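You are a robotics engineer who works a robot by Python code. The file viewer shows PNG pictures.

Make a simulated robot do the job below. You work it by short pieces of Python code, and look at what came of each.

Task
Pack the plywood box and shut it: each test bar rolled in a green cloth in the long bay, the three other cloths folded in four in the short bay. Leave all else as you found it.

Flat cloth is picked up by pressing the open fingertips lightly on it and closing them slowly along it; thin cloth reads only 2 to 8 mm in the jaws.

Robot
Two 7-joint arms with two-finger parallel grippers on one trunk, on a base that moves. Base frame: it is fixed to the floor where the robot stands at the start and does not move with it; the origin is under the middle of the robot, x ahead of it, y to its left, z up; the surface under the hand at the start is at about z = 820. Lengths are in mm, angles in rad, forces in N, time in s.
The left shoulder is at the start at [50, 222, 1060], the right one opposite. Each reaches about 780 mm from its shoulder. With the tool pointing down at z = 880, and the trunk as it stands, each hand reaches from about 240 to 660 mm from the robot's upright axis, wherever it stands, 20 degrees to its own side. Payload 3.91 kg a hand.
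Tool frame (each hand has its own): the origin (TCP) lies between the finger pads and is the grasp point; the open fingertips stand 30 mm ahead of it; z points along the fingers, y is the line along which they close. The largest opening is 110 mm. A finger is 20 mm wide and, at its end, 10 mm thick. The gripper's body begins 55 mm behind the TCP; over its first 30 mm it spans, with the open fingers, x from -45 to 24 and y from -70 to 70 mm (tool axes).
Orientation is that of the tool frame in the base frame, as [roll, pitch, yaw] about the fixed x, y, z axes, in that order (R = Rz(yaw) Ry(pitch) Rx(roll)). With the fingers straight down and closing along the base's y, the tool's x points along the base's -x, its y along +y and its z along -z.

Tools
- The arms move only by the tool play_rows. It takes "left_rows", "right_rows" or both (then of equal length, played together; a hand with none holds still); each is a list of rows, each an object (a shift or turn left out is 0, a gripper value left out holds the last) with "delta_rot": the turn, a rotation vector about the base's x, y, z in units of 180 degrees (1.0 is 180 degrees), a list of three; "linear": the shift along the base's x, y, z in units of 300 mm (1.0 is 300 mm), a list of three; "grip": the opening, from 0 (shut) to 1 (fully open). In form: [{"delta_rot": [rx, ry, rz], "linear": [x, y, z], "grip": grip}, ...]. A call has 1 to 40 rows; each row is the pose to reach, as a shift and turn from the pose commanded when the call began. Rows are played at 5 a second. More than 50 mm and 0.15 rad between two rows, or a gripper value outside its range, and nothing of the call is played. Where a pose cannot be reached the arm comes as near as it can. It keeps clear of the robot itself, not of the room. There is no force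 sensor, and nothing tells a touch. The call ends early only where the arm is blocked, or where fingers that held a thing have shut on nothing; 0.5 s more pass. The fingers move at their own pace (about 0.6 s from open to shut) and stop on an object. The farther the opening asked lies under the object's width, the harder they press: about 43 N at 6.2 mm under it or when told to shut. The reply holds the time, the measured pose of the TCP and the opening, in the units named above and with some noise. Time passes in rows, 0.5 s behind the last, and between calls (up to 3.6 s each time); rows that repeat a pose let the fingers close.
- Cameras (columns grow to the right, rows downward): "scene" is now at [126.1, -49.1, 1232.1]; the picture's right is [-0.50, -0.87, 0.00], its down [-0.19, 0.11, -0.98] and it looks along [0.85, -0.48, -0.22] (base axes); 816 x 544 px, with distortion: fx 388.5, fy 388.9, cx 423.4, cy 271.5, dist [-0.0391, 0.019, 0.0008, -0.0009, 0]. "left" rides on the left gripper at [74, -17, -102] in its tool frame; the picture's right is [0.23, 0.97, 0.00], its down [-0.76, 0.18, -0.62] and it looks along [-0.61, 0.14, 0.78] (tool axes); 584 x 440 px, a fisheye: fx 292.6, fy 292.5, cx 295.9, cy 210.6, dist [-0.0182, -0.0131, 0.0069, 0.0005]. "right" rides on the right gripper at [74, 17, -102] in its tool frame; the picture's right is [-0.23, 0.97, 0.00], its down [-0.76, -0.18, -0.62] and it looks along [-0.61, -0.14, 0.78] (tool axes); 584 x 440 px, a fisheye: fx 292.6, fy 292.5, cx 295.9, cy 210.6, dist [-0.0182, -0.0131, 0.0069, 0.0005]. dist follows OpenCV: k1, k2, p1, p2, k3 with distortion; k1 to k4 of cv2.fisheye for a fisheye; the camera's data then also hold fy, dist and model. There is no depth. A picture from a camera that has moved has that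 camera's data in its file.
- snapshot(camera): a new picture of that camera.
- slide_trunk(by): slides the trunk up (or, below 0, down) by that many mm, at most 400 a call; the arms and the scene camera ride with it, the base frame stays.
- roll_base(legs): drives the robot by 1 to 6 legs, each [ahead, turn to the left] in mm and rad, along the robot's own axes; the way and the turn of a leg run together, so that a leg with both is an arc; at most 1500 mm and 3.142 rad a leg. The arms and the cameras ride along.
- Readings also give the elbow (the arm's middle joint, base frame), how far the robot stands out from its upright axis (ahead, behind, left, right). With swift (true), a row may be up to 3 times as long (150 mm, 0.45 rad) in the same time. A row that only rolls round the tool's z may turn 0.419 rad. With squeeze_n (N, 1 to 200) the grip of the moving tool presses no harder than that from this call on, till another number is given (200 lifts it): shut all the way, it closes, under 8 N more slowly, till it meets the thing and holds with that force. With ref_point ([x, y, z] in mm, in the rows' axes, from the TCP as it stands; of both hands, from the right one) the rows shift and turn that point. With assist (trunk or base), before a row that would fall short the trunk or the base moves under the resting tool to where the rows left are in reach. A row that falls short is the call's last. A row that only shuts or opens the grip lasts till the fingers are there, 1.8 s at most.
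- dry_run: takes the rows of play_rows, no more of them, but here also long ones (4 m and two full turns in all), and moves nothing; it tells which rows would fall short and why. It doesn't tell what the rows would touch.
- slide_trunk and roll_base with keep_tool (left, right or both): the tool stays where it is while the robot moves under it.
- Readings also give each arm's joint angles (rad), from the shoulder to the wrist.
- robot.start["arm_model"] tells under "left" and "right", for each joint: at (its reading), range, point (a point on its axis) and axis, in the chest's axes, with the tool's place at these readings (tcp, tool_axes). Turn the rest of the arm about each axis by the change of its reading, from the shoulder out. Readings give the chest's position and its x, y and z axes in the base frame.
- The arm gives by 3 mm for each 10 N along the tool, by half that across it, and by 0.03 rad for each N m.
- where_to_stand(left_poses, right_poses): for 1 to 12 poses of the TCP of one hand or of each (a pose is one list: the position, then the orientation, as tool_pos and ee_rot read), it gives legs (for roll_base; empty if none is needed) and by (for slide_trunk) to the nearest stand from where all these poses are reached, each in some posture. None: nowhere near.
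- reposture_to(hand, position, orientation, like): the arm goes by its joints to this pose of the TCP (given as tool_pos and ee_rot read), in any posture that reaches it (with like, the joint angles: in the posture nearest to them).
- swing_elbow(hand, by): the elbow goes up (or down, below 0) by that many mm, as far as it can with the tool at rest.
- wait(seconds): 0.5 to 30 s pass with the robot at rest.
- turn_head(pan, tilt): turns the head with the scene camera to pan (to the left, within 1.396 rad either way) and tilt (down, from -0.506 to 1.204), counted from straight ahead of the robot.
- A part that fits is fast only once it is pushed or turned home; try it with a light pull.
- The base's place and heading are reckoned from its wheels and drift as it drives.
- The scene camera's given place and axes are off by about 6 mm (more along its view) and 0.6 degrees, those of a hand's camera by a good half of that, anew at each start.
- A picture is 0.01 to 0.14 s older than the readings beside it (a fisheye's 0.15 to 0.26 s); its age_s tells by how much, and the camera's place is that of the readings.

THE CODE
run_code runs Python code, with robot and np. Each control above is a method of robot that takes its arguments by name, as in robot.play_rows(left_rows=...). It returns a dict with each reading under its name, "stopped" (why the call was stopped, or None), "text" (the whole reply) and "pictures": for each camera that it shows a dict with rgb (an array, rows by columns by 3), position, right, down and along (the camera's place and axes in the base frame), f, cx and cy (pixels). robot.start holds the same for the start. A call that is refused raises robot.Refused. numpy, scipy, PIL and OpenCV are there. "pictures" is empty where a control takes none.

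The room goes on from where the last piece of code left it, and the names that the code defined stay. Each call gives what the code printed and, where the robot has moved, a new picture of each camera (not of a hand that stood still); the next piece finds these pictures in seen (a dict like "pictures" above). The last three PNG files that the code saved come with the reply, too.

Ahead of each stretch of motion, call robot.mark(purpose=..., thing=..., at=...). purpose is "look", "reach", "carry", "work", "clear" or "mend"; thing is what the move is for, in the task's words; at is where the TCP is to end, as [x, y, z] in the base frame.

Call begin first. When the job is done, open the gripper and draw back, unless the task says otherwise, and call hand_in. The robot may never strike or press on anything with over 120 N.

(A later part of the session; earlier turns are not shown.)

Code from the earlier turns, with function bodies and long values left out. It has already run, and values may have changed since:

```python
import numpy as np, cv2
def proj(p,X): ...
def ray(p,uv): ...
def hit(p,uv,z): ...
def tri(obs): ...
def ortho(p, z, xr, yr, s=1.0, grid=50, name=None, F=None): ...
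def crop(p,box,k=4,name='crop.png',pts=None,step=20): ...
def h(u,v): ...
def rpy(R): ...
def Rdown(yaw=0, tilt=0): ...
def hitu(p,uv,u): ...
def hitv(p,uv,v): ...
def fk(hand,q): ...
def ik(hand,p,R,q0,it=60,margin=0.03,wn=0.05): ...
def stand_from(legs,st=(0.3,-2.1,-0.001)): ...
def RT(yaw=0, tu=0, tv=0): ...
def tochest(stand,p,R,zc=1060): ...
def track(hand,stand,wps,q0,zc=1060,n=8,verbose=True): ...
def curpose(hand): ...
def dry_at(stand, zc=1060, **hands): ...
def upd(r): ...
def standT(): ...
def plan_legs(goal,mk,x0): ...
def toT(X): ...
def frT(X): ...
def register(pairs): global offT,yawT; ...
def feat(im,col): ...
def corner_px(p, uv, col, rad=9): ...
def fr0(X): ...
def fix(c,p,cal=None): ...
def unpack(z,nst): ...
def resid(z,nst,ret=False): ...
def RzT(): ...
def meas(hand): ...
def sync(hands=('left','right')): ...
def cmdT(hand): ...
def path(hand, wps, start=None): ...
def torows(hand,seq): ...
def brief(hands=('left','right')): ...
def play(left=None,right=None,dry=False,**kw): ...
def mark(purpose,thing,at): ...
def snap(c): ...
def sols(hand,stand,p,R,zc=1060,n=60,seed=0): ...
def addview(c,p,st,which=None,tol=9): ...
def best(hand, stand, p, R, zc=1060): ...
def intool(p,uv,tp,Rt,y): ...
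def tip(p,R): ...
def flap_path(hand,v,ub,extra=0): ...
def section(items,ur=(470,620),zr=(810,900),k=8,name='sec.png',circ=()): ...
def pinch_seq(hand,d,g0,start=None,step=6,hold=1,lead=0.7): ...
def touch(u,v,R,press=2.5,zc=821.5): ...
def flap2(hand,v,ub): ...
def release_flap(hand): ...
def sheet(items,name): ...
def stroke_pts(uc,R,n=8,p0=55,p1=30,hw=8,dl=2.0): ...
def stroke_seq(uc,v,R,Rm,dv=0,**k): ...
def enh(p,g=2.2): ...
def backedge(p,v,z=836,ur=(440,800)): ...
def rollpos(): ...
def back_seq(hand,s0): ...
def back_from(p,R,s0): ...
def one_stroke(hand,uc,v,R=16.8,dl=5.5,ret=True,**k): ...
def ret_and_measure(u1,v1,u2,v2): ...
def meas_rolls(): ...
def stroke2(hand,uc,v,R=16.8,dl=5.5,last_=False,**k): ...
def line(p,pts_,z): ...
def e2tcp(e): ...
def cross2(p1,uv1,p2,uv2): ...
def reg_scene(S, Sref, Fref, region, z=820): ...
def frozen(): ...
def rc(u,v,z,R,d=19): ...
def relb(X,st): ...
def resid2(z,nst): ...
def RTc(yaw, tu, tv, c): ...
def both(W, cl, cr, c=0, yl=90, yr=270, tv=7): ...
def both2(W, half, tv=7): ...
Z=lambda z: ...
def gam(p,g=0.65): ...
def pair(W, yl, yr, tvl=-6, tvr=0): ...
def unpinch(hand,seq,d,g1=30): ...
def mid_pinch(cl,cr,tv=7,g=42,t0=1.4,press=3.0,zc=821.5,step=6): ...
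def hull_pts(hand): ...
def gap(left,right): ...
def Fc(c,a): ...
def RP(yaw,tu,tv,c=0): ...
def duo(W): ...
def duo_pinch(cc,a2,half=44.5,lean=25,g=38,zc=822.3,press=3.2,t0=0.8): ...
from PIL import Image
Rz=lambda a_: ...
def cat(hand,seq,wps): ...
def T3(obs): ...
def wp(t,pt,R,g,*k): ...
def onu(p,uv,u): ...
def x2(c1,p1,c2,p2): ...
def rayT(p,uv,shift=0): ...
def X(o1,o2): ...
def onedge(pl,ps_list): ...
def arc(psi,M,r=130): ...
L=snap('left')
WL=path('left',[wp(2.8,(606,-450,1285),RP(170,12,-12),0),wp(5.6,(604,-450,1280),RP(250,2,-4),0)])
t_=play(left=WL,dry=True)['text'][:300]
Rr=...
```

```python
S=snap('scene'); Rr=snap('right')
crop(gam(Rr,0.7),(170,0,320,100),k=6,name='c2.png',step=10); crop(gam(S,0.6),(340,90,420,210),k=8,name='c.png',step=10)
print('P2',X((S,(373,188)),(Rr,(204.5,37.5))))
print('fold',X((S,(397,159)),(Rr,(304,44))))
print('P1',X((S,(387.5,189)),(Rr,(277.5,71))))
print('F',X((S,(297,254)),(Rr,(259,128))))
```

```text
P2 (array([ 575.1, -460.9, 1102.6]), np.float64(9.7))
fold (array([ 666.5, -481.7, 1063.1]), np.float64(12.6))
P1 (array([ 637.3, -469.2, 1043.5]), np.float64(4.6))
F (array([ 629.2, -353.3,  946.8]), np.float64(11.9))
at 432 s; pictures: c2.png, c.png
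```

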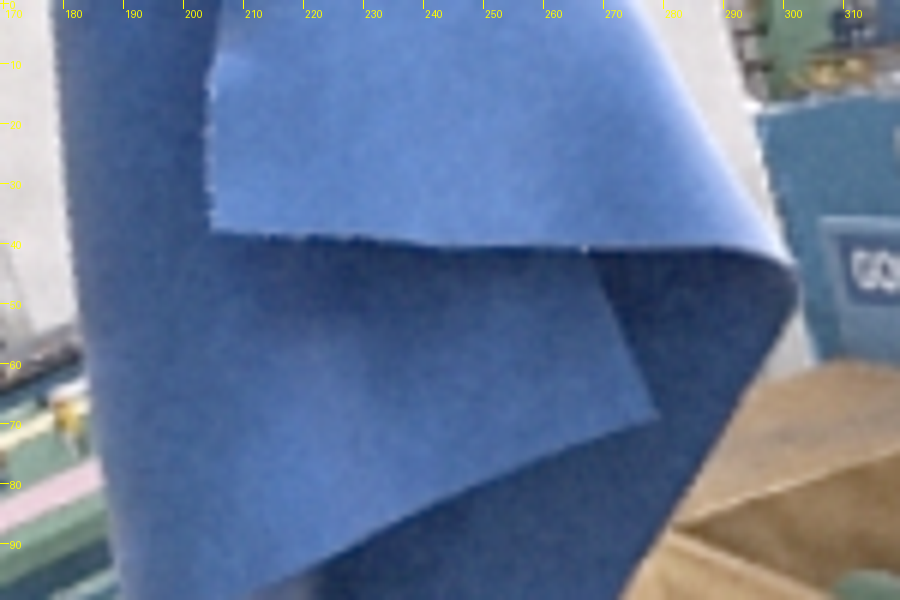

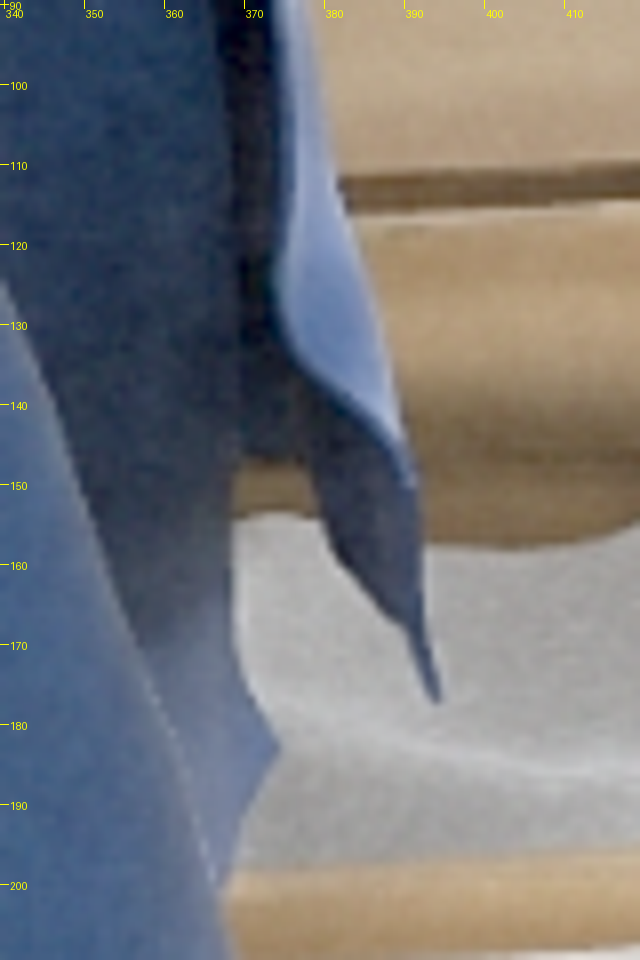

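```python
r=robot.wait(seconds=3); 
S0=snap('scene'); S=snap('scene'); Rr=snap('right'); S1=snap('scene')
print(np.abs(S0['rgb'][60:280,270:420].astype(float)-S1['rgb'][60:280,270:420]).mean())
crop(gam(Rr,0.7),(170,0,320,140),k=6,name='c2.png',step=10); crop(gam(S,0.6),(320,90,420,230),k=7,name='c.png',step=10)
```

```text
2.162040404040404
at 435 s; pictures: scene, c2.png, c.png
```

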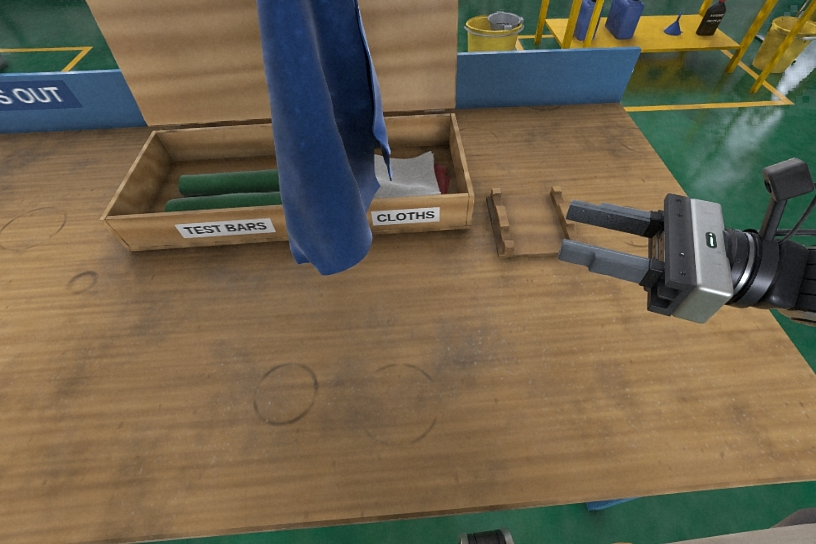

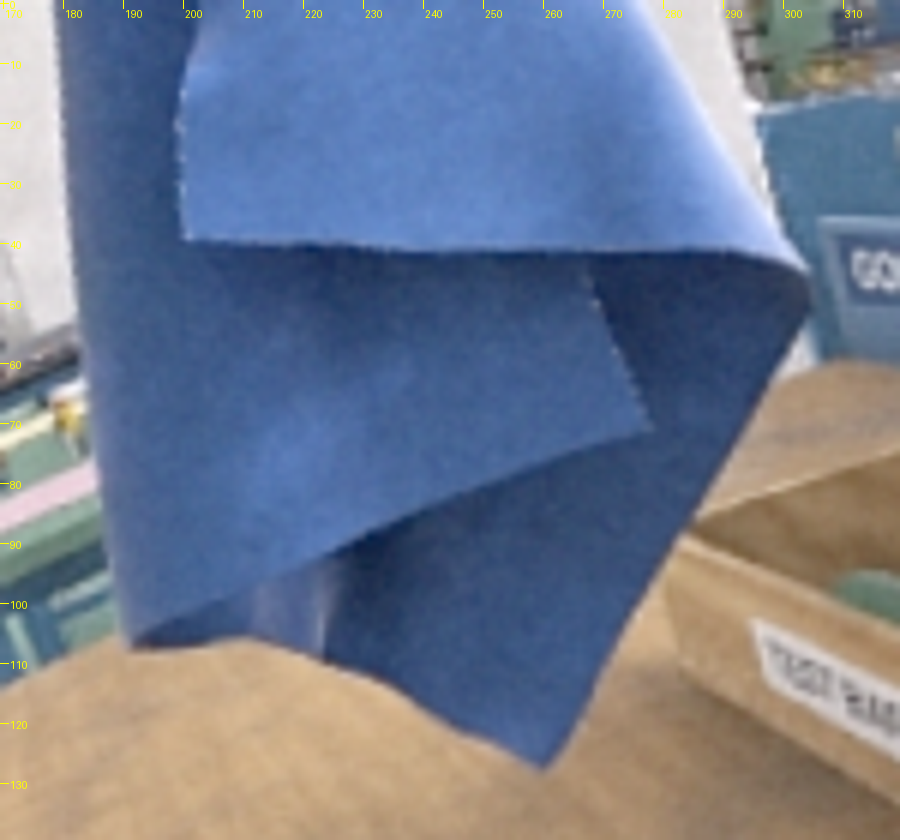

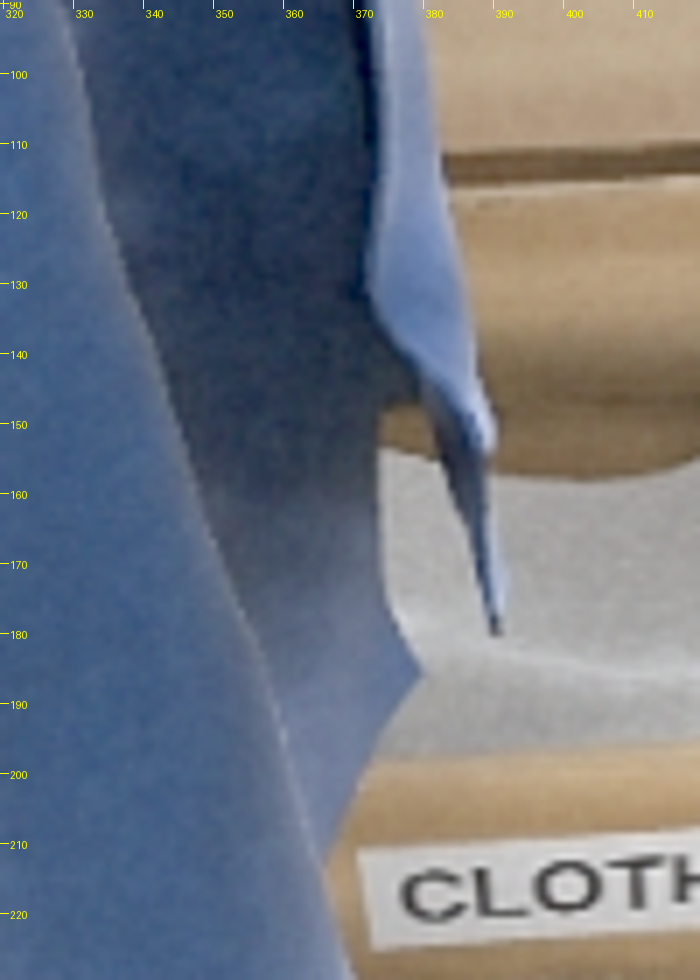

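```python
P2,res=X((S,(390,180)),(Rr,(200.5,39.3))); print('P2',P2,res)
print('P1',X((S,(380,185.5)),(Rr,(278,71))))
for a_,b_ in [((388.5,152),(199.5,12)),((388,166),(240,41)),((383,157),(270,41)),((379,146),(304,45)),((364,213),(235,88)),((365,240),(191,107))]: print(a_,b_,X((S,a_),(Rr,b_)))
S2=snap('scene'); R2=snap('right'); crop(gam(S2,0.6),(320,90,420,230),k=5,name='c.png',step=10); crop(gam(R2,0.7),(170,0,320,140),k=4,name='c2.png',step=10)
```

```text
P2 [ 572.1 -475.  1106.2] 0.3
P1 (array([ 641.6, -461.4, 1042.8]), np.float64(1.2))
(388.5, 152) (199.5, 12) (array([ 578. , -476. , 1131.4]), np.float64(5.0))
(388, 166) (240, 41) (array([ 609. , -472.9, 1090.8]), np.float64(1.0))
(383, 157) (270, 41) (array([ 639.9, -467.8, 1079.3]), np.float64(1.4))
(379, 146) (304, 45) (array([ 679.3, -462.7, 1063.7]), np.float64(0.2))
(364, 213) (235, 88) (array([ 596.6, -446.1, 1041.6]), np.float64(8.6))
(365, 240) (191, 107) (array([ 548.4, -450.3, 1047. ]), np.float64(21.3))
at 435 s; pictures: c.png, c2.png
```

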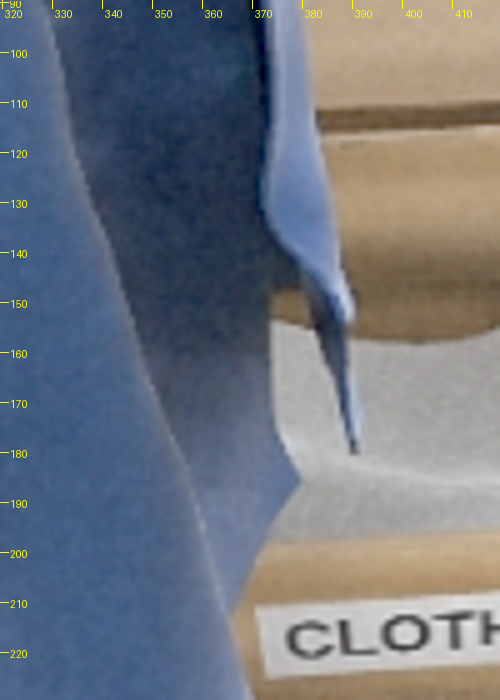

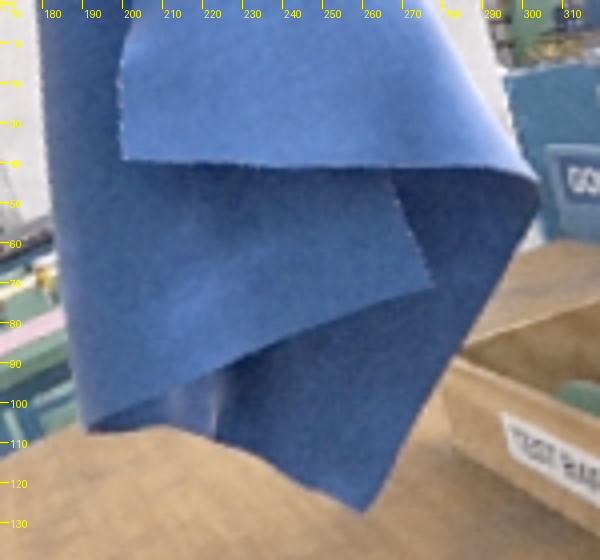

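```python
Lt=np.array([675,-450,1280.]); P2e=Lt+Rz(35)@(P2-np.array([604,-450,1280.]))
Rr5=RP(270,0,68,-45); zt=Rr5[:,2]; xt=Rr5[:,0]; q=P2e+36*zt+13*xt; print(P2e,q)
WL=path('left',[wp(2.4,Lt,RP(250,2,-4,35),0)])
WR=path('right',[wp(1.2,(618,-590,1085),RP(270,0,78,-34),40),wp(2.4,q-72*zt,Rr5,32)])
t_=play(left=WL,right=WR,dry=True)['text'][:400]; print(t_,gap(WL,WR))
if t_.startswith('every'):
    mark('reach','blue cloth',tip(q,Rr5))
    r=play(left=WL,right=WR)
```

```text
[ 663.2 -488.8 1106.2] [ 690.3 -461.7 1104.8]
left 12 rows, max step 9 mm 0.076 rad
right 12 rows, max step 23 mm 0.057 rad
DRY: every row is in reach
every row is in reach (np.float64(111.6), 11)
!! None {"left joints allow a turn about the tool's z of": [5.76, -0.524], "right joints allow a turn about the tool's z of": [6.283, -1.92]}
left T [ 672.6 -449.3 1309.7] off [-0.4 -0.4 -0.2] rot 0.005 open 2.0 q [2.515, -0.024, -2.224, 0.949, -0.497, 1.658, 2.525] elbow [ 437.7 -268.4 1433. ]
right T [ 623.4 -528.5 1143. ] off [0.1 0.1 0. ] rot 0.004 open 31.6 q [2.011, 1.0, -1.976, 2.454, 0.504, -0.642, -1.754] elbow [ 439.7 -930.5 1268. ]
t 437.8 chest z 1199.9 stand [ 208.5 -474.5    1.9]
at 438 s; pictures: scene, right, left
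```

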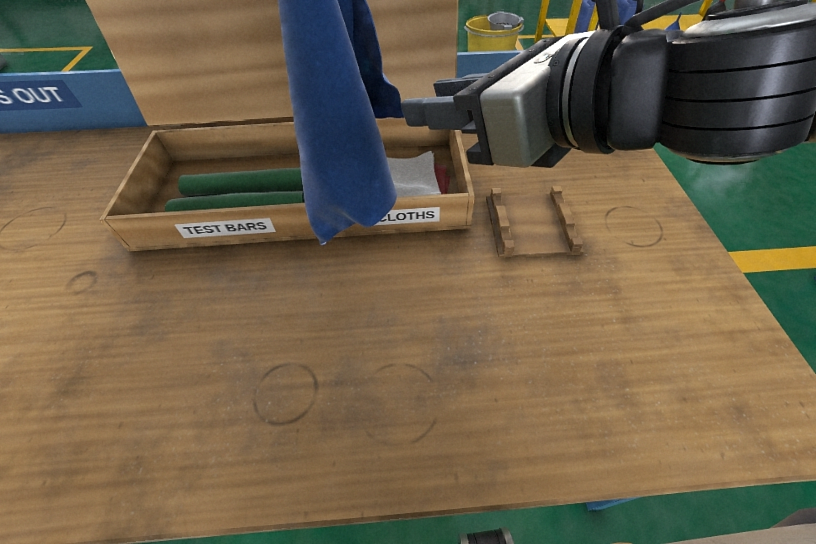

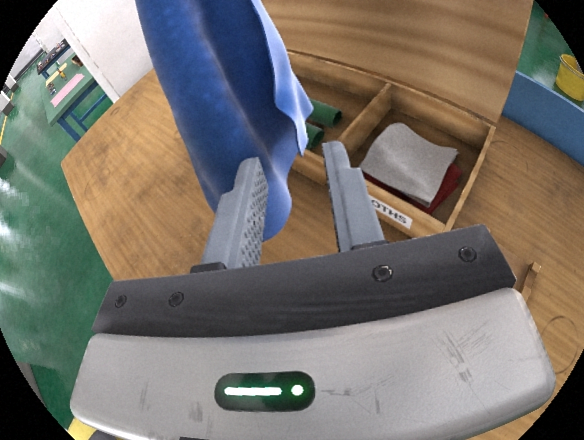

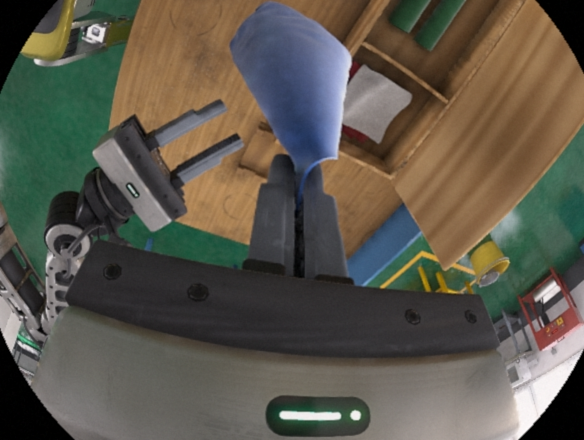

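```python
S=snap('scene'); Rr=snap('right')
crop(gam(Rr,0.7),(230,40,360,210),k=6,name='c2.png',step=10); crop(gam(S,0.6),(350,50,440,150),k=9,name='c.png',step=10)
for p_ in (S,Rr): print(proj(p_,frT(P2e)))
```

```text
[402.3 116.1]
[298.6 154.8]
at 438 s; pictures: c2.png, c.png
```

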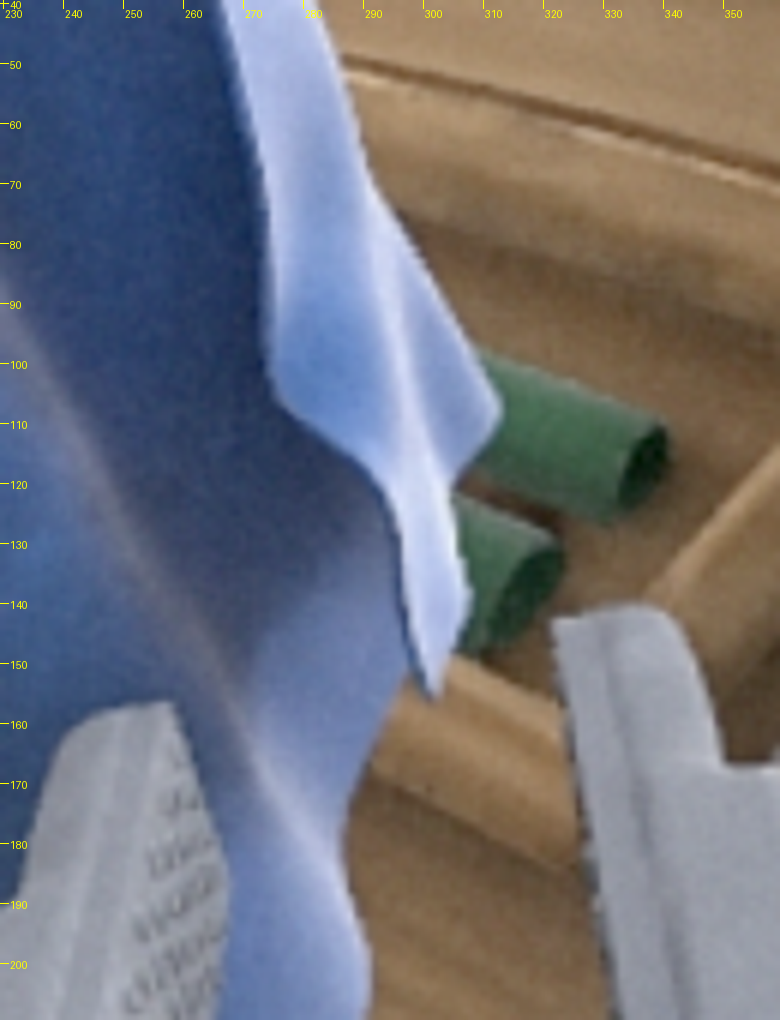

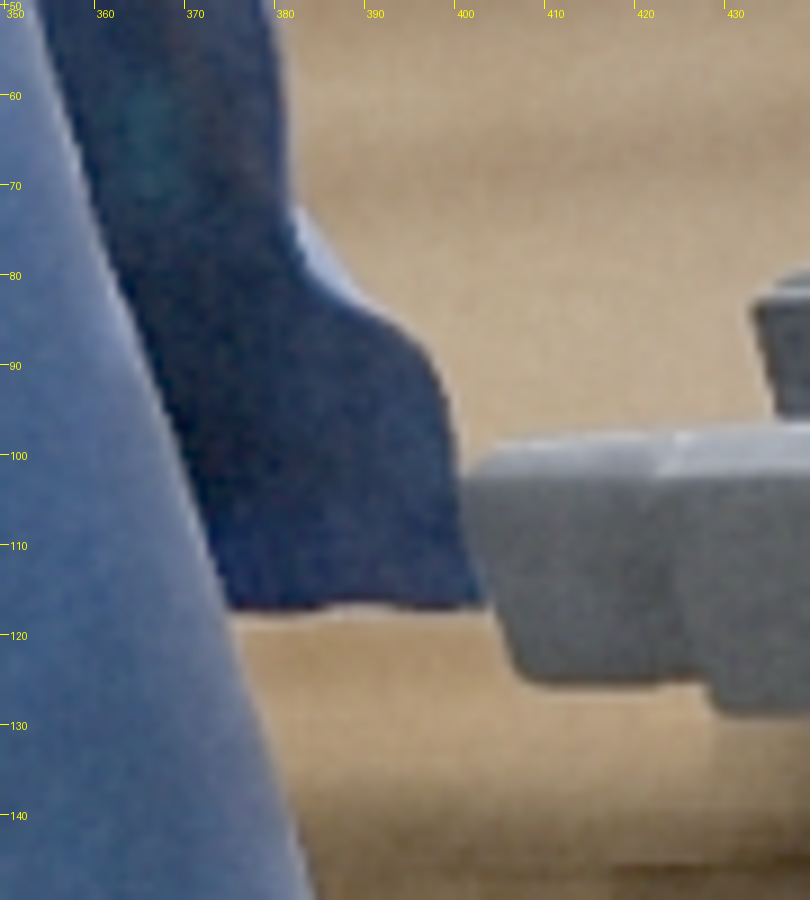

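```python
P2n,res=X((S,(404,117)),(Rr,(301.5,156))); print(P2n,res)
for b_ in [(307,140),(304,122),(313,108)]:
    print(min((X((S,(x,117)),(Rr,b_)) for x in range(360,404)),key=lambda z:z[1]))
yt=Rr5[:,1]
q=P2n+36*zt+13*xt+np.array([0.7,-0.7,0])*3
WR=path('right',[wp(0.5,q-42*zt,Rr5,30),wp(1.4,q,Rr5,27)])
WR+=[(WR[-1][0],Rr5,g) for g in (19,12,0,0)]
r=play(right=WR)
S=snap('scene'); Rr=snap('right'); crop(gam(Rr,0.7),(200,40,400,240),k=4,name='c2.png')
```

```text
[ 664.1 -490.2 1104.7] 0.2
(array([ 683.8, -476.5, 1093.5]), np.float64(0.2))
(array([ 705.9, -452.8, 1081.5]), np.float64(0.3))
(array([ 731.7, -440.6, 1068.8]), np.float64(4.7))
!! None {"right joints allow a turn about the tool's z of": [6.283, -2.269]}
right T [ 673.6 -485.1 1114. ] off [ 0.  -0.2 -0.5] rot 0.004 open 2.0 q [1.841, 0.784, -1.925, 2.229, 0.372, -0.635, -1.677] elbow [ 493.  -885.5 1253. ]
t 440.9 chest z 1199.9 stand [ 208.5 -474.5    2.1]
at 441 s; pictures: scene, right, c2.png
```

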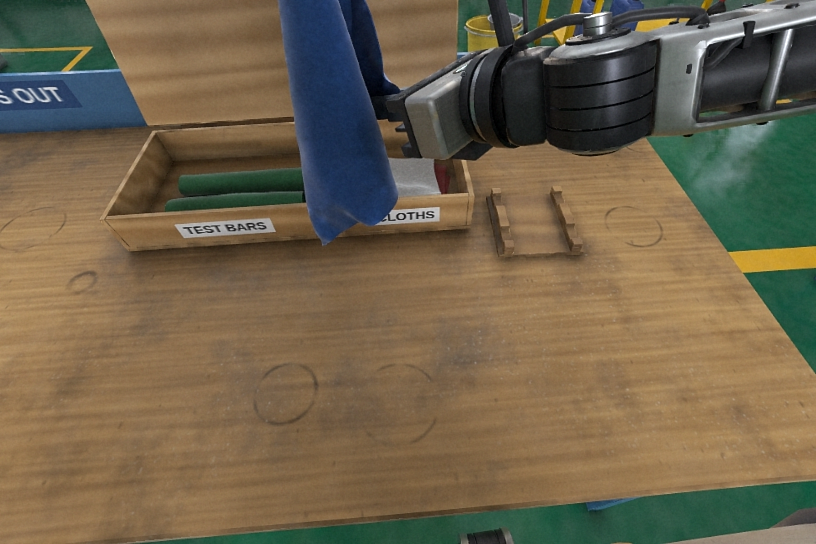

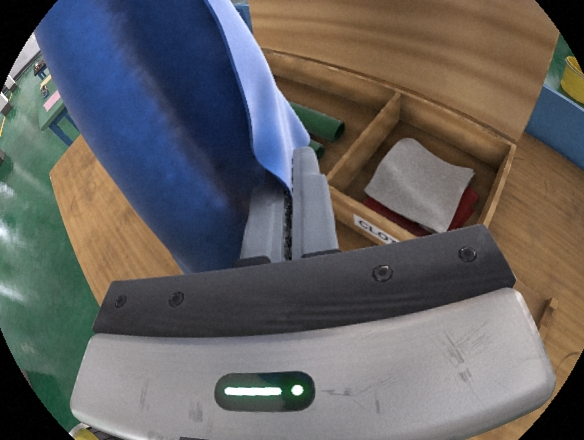

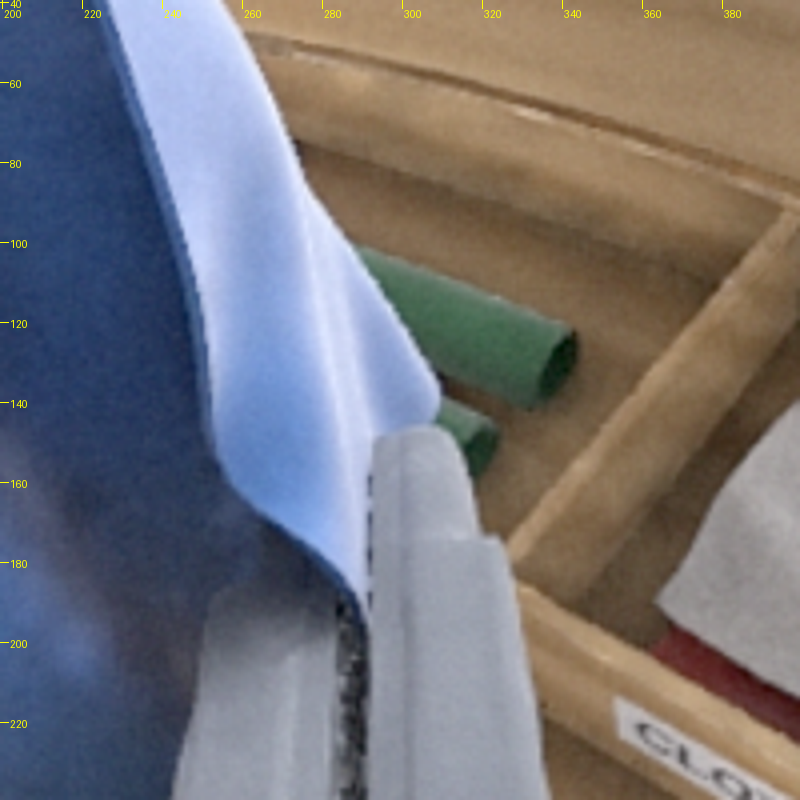

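```python
a=-45; d=np.array([np.cos(np.radians(a)),np.sin(np.radians(a)),0]); o_=np.array([-d[1],d[0],0])
H=np.array([545,-420,0.]); M0=H-15*d+Z(1105)
WL=path('left',[wp(2.2,(668,-405,1240),RP(205,2,-6),0),wp(4.4,(645,-355,1170),RP(125,0,-5),0),wp(6.8,M0+123*o_,RP(90,-10,-5,a),0)])
WR=path('right',[wp(2.2,(605,-495,1100),RP(270,-2,46,a),0),wp(4.4,(515,-495,1102),RP(270,-6,22,a),0),wp(6.8,M0-123*o_,RP(270,-10,5,a),0)])
tipd=lambda WL,WR:[round(np.linalg.norm((a_[0]+30*a_[1][:,2])-(b_[0]+30*b_[1][:,2]))) for a_,b_ in zip(WL,WR)]
print(gap(WL,WR),tipd(WL,WR))
print(play(left=WL,right=WR,dry=True)['text'][:700])
```

```text
(np.float64(56.5), 33) [178, 177, 175, 173, 172, 171, 171, 173, 174, 176, 178, 179, 181, 182, 184, 186, 188, 190, 193, 196, 199, 203, 206, 209, 213, 218, 222, 227, 232, 236, 240, 243, 245, 246]
left 34 rows, max step 9 mm 0.169 rad
right 34 rows, max step 11 mm 0.047 rad
DRY: left hand would fall short: row 25, 26, 27, 28, 29, 30, 31, 32, 33, 34 (row 25: joint 3, 7 at its end (1 is at the shoulder); short by 4.0 mm and 2.496 rad; another posture of the arm reaches the last pose; with assist the robot looks for a place from which the rows are in reach)
left hand would fall short: row 25, 26, 27, 28, 29, 30, 31, 32, 33, 34 (row 25: joint 3, 7 at its end (1 is at the shoulder); short by 4.0 mm and 2.496 rad; another posture of the arm reaches the last pose; with assist the robot looks for a place from which the rows are in reach)
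at 441 s; pictures: scene
```

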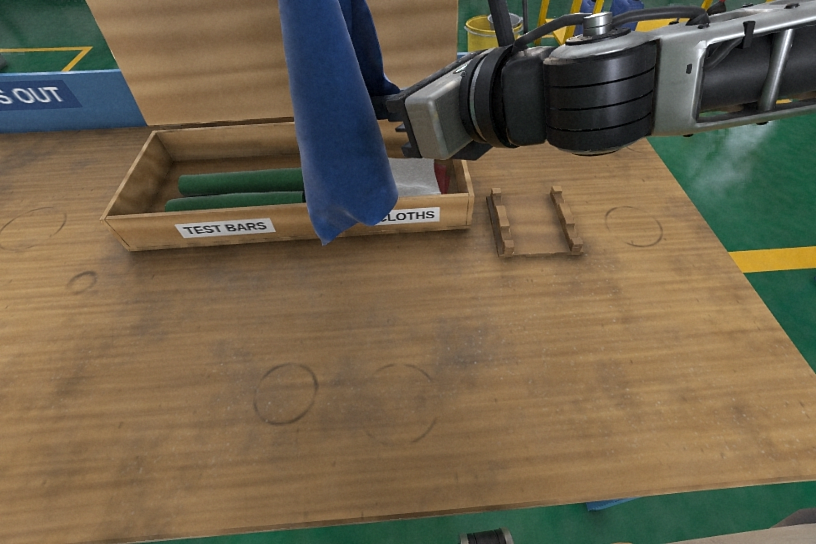

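```python
WL=path('left',[wp(2.0,(668,-410,1248),RP(220,2,-6),0),wp(4.0,(652,-368,1190),RP(155,0,-5),0)])
WR=path('right',[wp(2.0,(615,-495,1100),RP(270,-2,49,a),0),wp(4.0,(540,-500,1102),RP(270,-5,29,a),0)])
print(gap(WL,WR),tipd(WL,WR))
t_=play(left=WL,right=WR,dry=True)['text'][:700]
if t_.startswith('every'):
    mark('work','blue cloth',WR[-1][0]); r=play(left=WL,right=WR)
```

```text
(np.float64(73.9), 0) [178, 177, 175, 174, 173, 174, 174, 176, 177, 179, 179, 180, 181, 183, 185, 187, 190, 192, 194, 194]
left 20 rows, max step 10 mm 0.151 rad
right 20 rows, max step 11 mm 0.047 rad
DRY: every row is in reach
Traceback (most recent call last):
  File "code152", line 6, in <module>
    mark('work','blue cloth',WR[-1][0]); r=play(left=WL,right=WR)
                                           ~~~~^^^^^^^^^^^^^^^^^^
ValueError: ('step too long', 'left', [np.float64(9.726086738489276), np.float64(0.1508747412779663)])
at 441 s; pictures: scene
```

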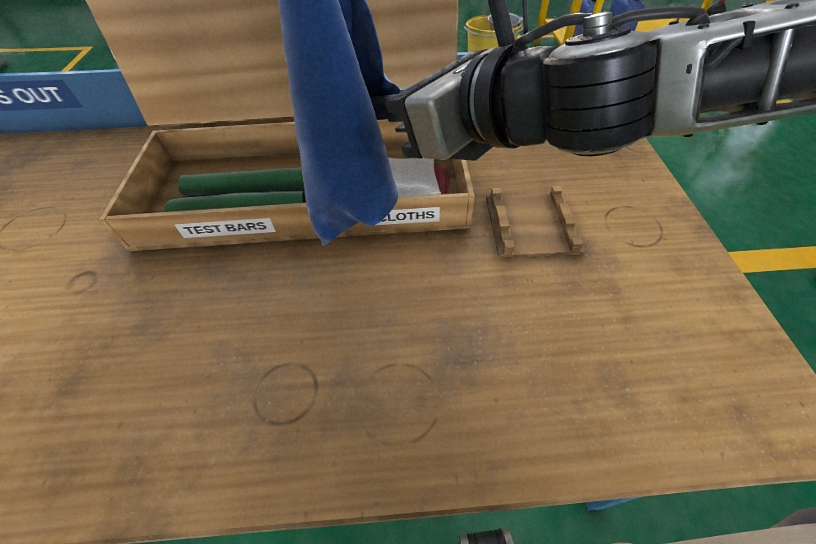

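```python
WL=path('left',[wp(2.2,(668,-410,1248),RP(220,2,-6),0),wp(4.4,(652,-368,1190),RP(155,0,-5),0)])
WR=path('right',[wp(2.2,(615,-495,1100),RP(270,-2,49,a),0),wp(4.4,(540,-500,1102),RP(270,-5,29,a),0)])
mark('work','blue cloth',WR[-1][0]); r=play(left=WL,right=WR)
```

```text
!! None {"left joints allow a turn about the tool's z of": [3.665, -2.793], "right joints allow a turn about the tool's z of": [5.934, -0.698]}
left T [ 651.  -365.8 1219.9] off [-1.  -0.4  0. ] rot 0.006 open 2.0 q [2.269, 0.45, -1.88, 1.475, -0.906, 1.585, 0.485] elbow [ 463.1 -132.4 1372. ]
right T [ 530.9 -512.  1128.2] off [-0.5 -0.1  0.1] rot 0.003 open 2.0 q [2.424, 0.675, -2.005, 2.389, 1.78, -0.824, -2.208] elbow [ 440.4 -861.6 1377. ]
t 445.6 chest z 1199.1 stand [ 208.5 -474.5    1.9]
at 446 s; pictures: scene, right, left
```

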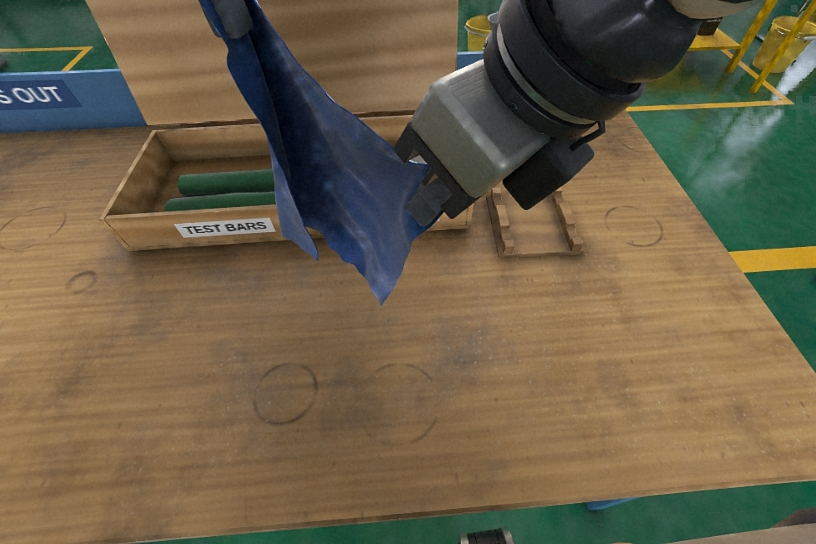

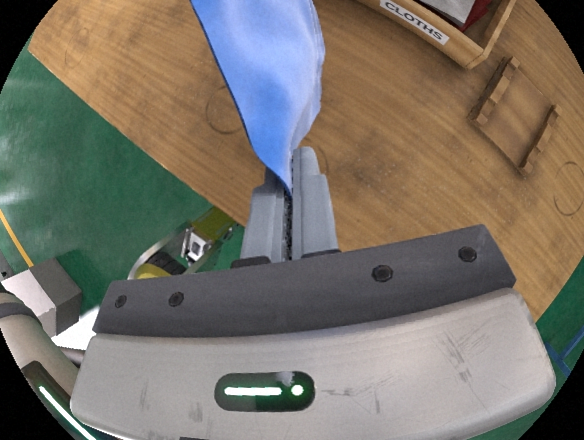

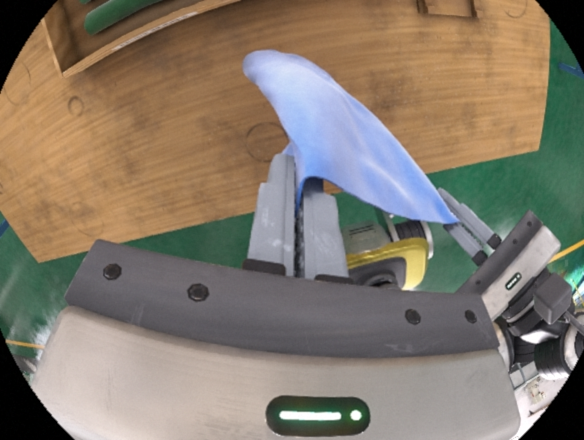

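```python
WL=path('left',[wp(1.9,(632,-348,1140),RP(100,-3,-5),0),wp(3.8,M0+123*o_,RP(90,-10,-5,a),0)])
WR=path('right',[wp(1.9,(485,-510,1104),RP(270,-8,16,a),0),wp(3.8,M0-123*o_,RP(270,-10,5,a),0)])
print(gap(WL,WR),tipd(WL,WR))
def duo_from(W,WL,WR):
    out={}
    for hand,yaw,sg,seq in(('left',90,-1,WL),('right',270,1,WR)):
        wps=[]
        for w in W:
            R=RP(yaw,w[5],sg*w[4],w[2]); a_=np.radians(w[2]); o=-sg*w[3]*np.array([-np.sin(a_),np.cos(a_),0])
            wps.append((w[0],tip(np.array(w[1],float)+o,R),R,w[6])+tuple(w[7:]))
        out[hand]=cat(hand,seq,wps)
    return out
test=duo_from([(0.8,H+60*d+Z(1010),a,123,5,-20,0),(1.6,H+160*d+Z(915),a,123,5,0,0),(2.4,H+100*d+Z(890),a,123,5,25,0),(3.2,H+36*d+Z(832),a,123,5,40,0)],WL,WR)
print(play(**test,dry=True)['text'][:900])
```

```text
(np.float64(56.5), 18) [195, 196, 197, 200, 203, 207, 211, 216, 220, 223, 227, 230, 233, 236, 239, 242, 244, 246, 246]
left 35 rows, max step 41 mm 0.135 rad
right 35 rows, max step 41 mm 0.118 rad
DRY: every row is in reach
every row is in reach
at 446 s; pictures: scene
```

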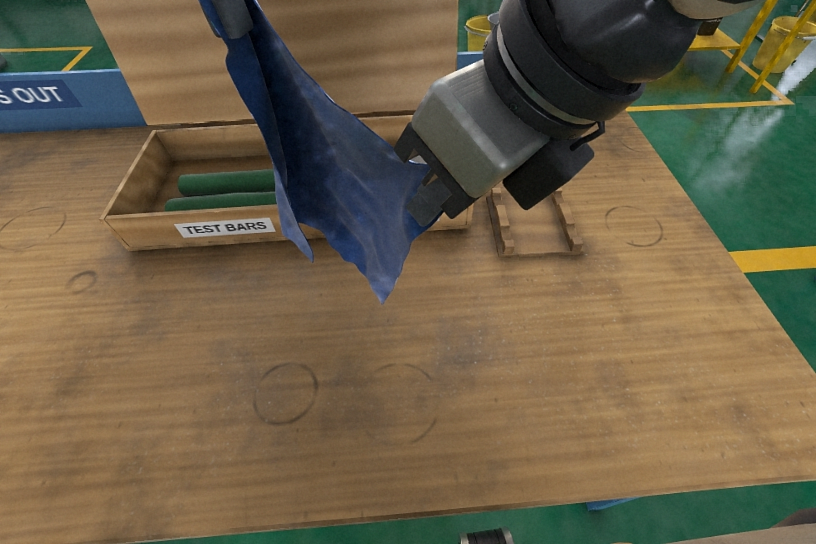

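```python
mark('work','blue cloth',WL[-1][0]); r=play(left=WL,right=WR)
```

```text
!! None {"left joints allow a turn about the tool's z of": [1.745, -4.712], "right joints allow a turn about the tool's z of": [5.76, -0.873]}
left T [ 626.4 -324.5 1134.3] off [-0.4 -0.3 -0.1] rot 0.004 open 2.0 q [1.962, 0.552, -1.712, 1.607, -1.108, 1.778, -1.328] elbow [ 492.6 -104.1 1298. ]
right T [ 449.  -501.7 1134.6] off [-0.3  0.2  0.2] rot 0.002 open 2.0 q [2.396, 0.503, -1.827, 2.295, 2.3, -1.079, -2.318] elbow [ 459.8 -816.2 1395. ]
t 450.7 chest z 1200.2 stand [ 208.5 -474.5    2.1]
at 451 s; pictures: scene, right, left
```

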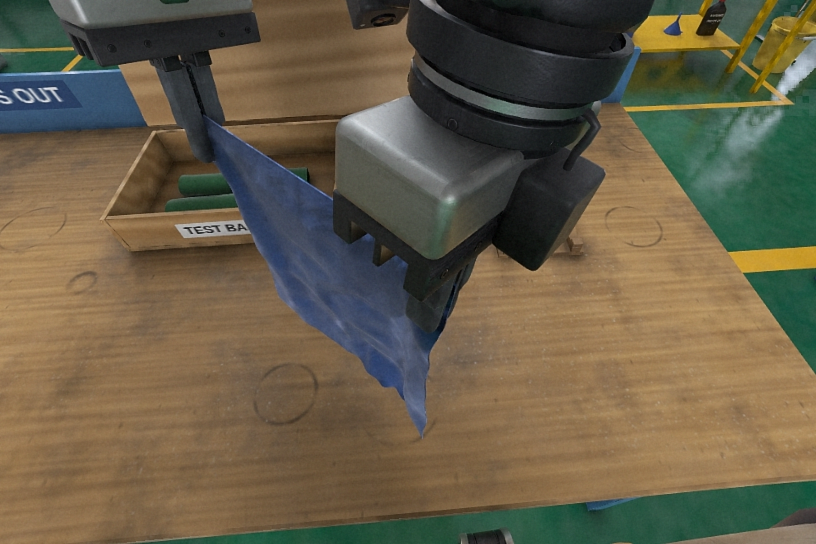

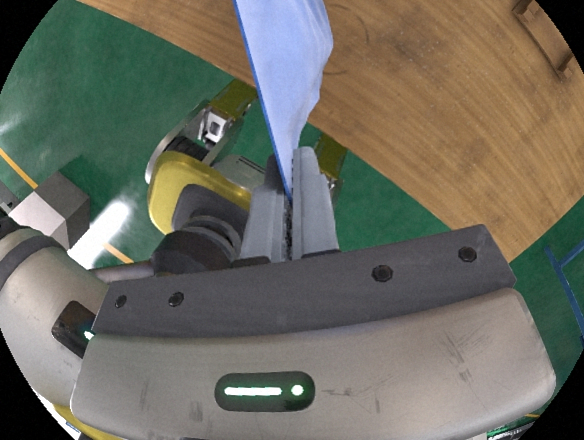

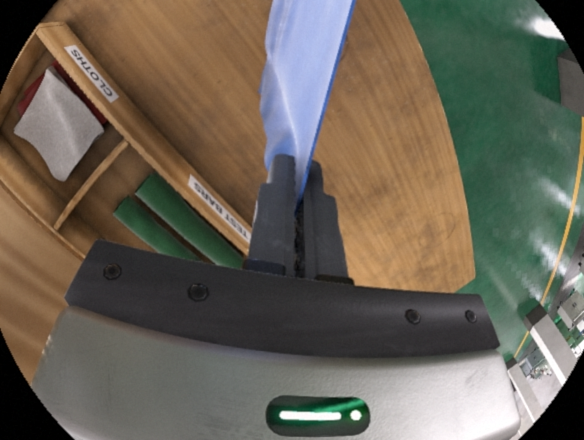

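```python
S=snap('scene'); L=snap('left'); Rr=snap('right')
base=M0-Z(245)
pts=[base+140*o_,base-140*o_,base]
print([np.round(proj(S,frT(p_))) for p_ in pts])
crop(gam(S,0.6),(200,150,470,460),k=3,name='c.png')
Image.fromarray(np.hstack([np.array(Image.fromarray(gam(L,0.8)['rgb'][0:220,220:400]).resize((540,660))),np.array(Image.fromarray(gam(Rr,0.8)['rgb'][0:220,200:380]).resize((540,660)))])).save('c2.png')
```

```text
[array([284., 298.]), array([440., 436.]), array([353., 359.])]
at 451 s; pictures: c.png, c2.png
```

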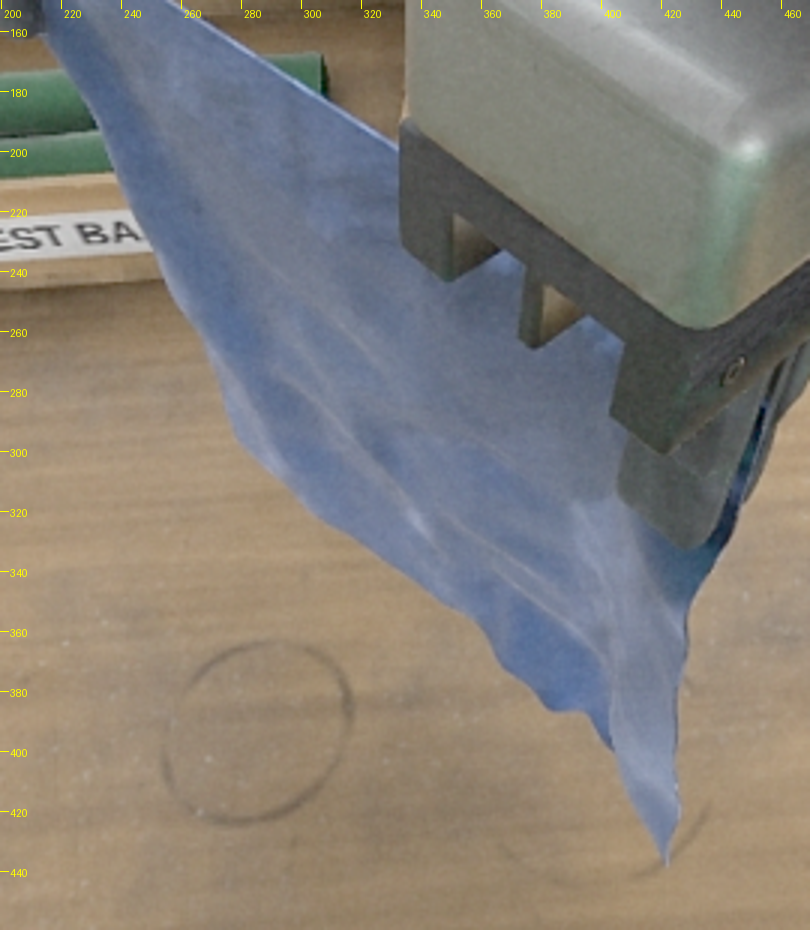

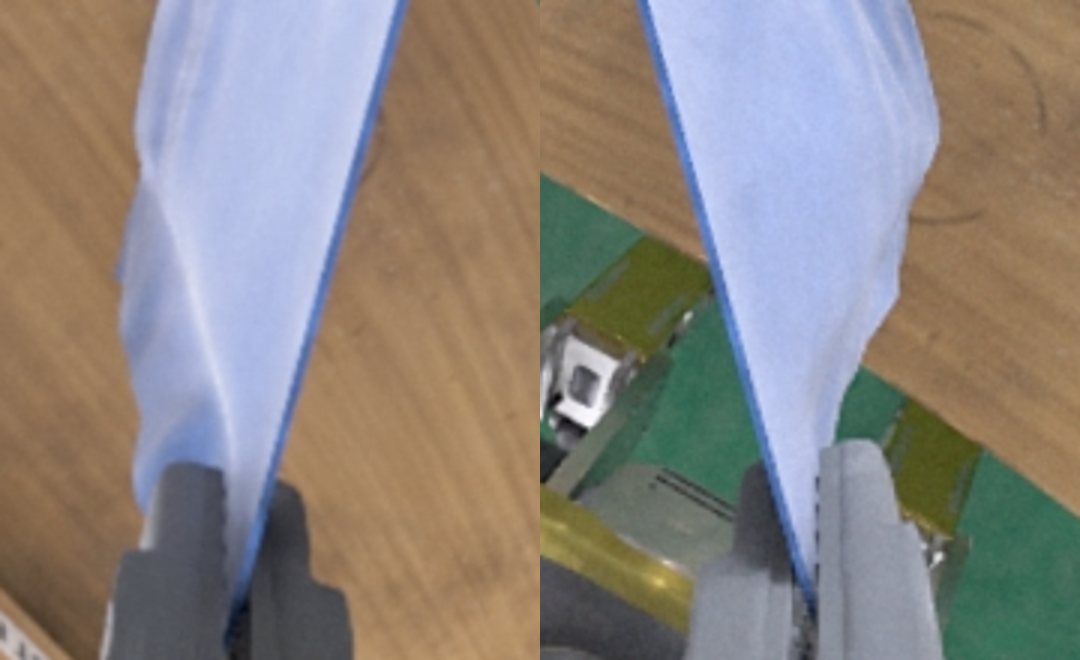

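```python
W=duo([(0.7,H-5*d+Z(1073),a,123,5,-12,0),(1.3,H+42*d+Z(1050),a,123,5,-15,0),(2.2,H+108*d+Z(988),a,123,5,-12,0),(3.2,H+152*d+Z(920),a,123,5,0,0)])
print(gap(**W))
mark('work','blue cloth',H+152*d+Z(950)); r=play(**W)
S=snap('scene'); L=snap('left'); Rr=snap('right')
o=[ortho(p,822,(-60,200),(-190,190),s=1.7,grid=50,F=Fc(H,a)) for p in (S,L,Rr)]
Image.fromarray(np.vstack(o)).save('o.png')
```

```text
(np.float64(56.5), 9)
!! None {"left joints allow a turn about the tool's z of": [1.396, -4.712], "right joints allow a turn about the tool's z of": [5.411, -0.524]}
left T [ 740.6 -439.3  949.1] off [-0.7 -0.7 -0.8] rot 0.003 open 2.0 q [1.564, 0.105, -1.799, 0.997, -1.363, 1.37, -1.527] elbow [ 549.9 -229.5 1192. ]
right T [ 563.5 -616.4  949.2] off [-0.2 -0.1 -0.7] rot 0.006 open 2.0 q [1.895, 0.77, -2.173, 2.213, 1.485, -1.065, -2.489] elbow [ 492.6 -883.6 1260. ]
t 454.5 chest z 1199.1 stand [ 208.5 -474.5    2.1]
at 455 s; pictures: scene, right, left, o.png
```

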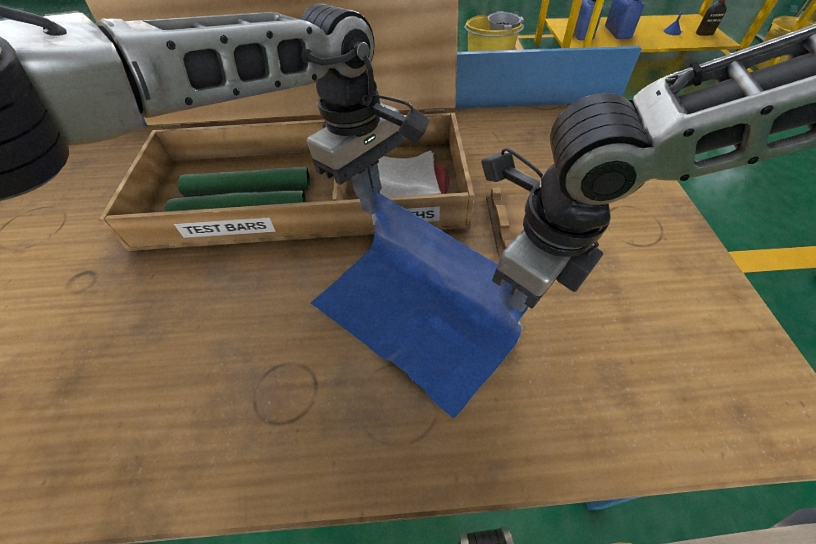

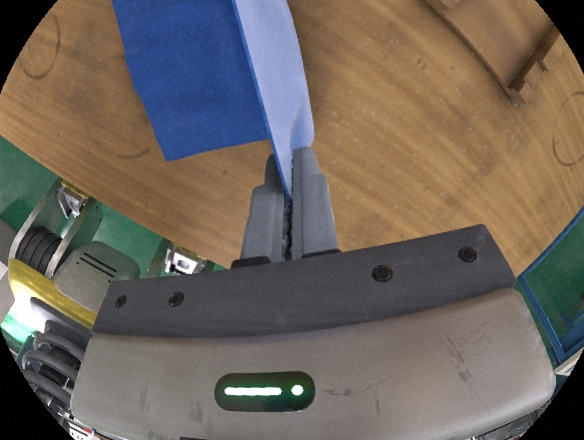

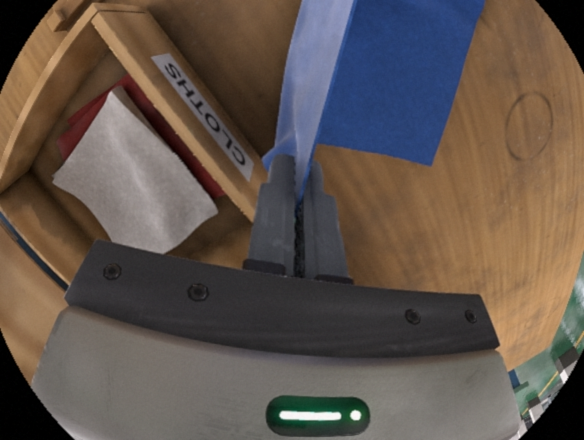

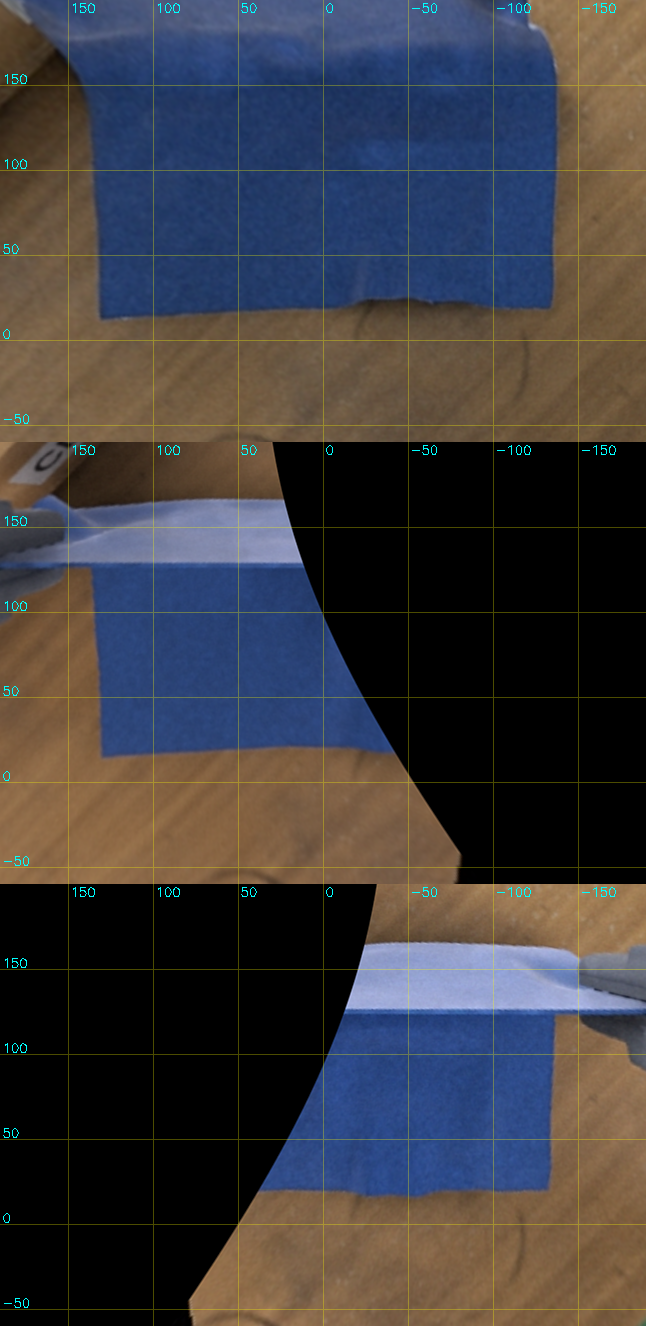

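```python
a1=-43.8; Hc=H-1.5*o_
W=duo([(0.9,Hc+120*d+Z(905),a,123,5,13,0),(1.6,Hc+86*d+Z(877),a1,123,5,26,0),(2.3,Hc+61*d+Z(845),a1,123,5,35,0),(2.9,Hc+52*d+Z(832),a1,123,5,38,0)])
print(gap(**W))
mark('work','blue cloth',Hc+52*d+Z(855)); r=play(**W)
S=snap('scene'); L=snap('left'); Rr=snap('right')
o=[ortho(p,823,(-30,200),(-190,190),s=1.7,grid=50,F=Fc(H,a)) for p in (S,L,Rr)]
Image.fromarray(np.vstack(o)).save('o.png')
```

```text
(np.float64(56.4), 5)
!! None {"left joints allow a turn about the tool's z of": [2.967, -5.236], "right joints allow a turn about the tool's z of": [4.712, -1.571]}
left T [ 654.  -354.4  855.5] off [-0.7  0.3 -0.6] rot 0.005 open 2.0 q [1.311, 0.822, -1.915, 1.861, -2.196, 0.483, -1.058] elbow [ 452.2  -39.5 1136. ]
right T [ 481.  -535.8  856.2] off [0.2 0.3 0.1] rot 0.002 open 2.0 q [1.527, -0.143, -2.314, 2.119, 1.054, -1.655, -1.504] elbow [ 557.7 -628.8 1172. ]
t 457.8 chest z 1198.0 stand [ 208.5 -474.5    2.1]
at 458 s; pictures: scene, right, left, o.png
```

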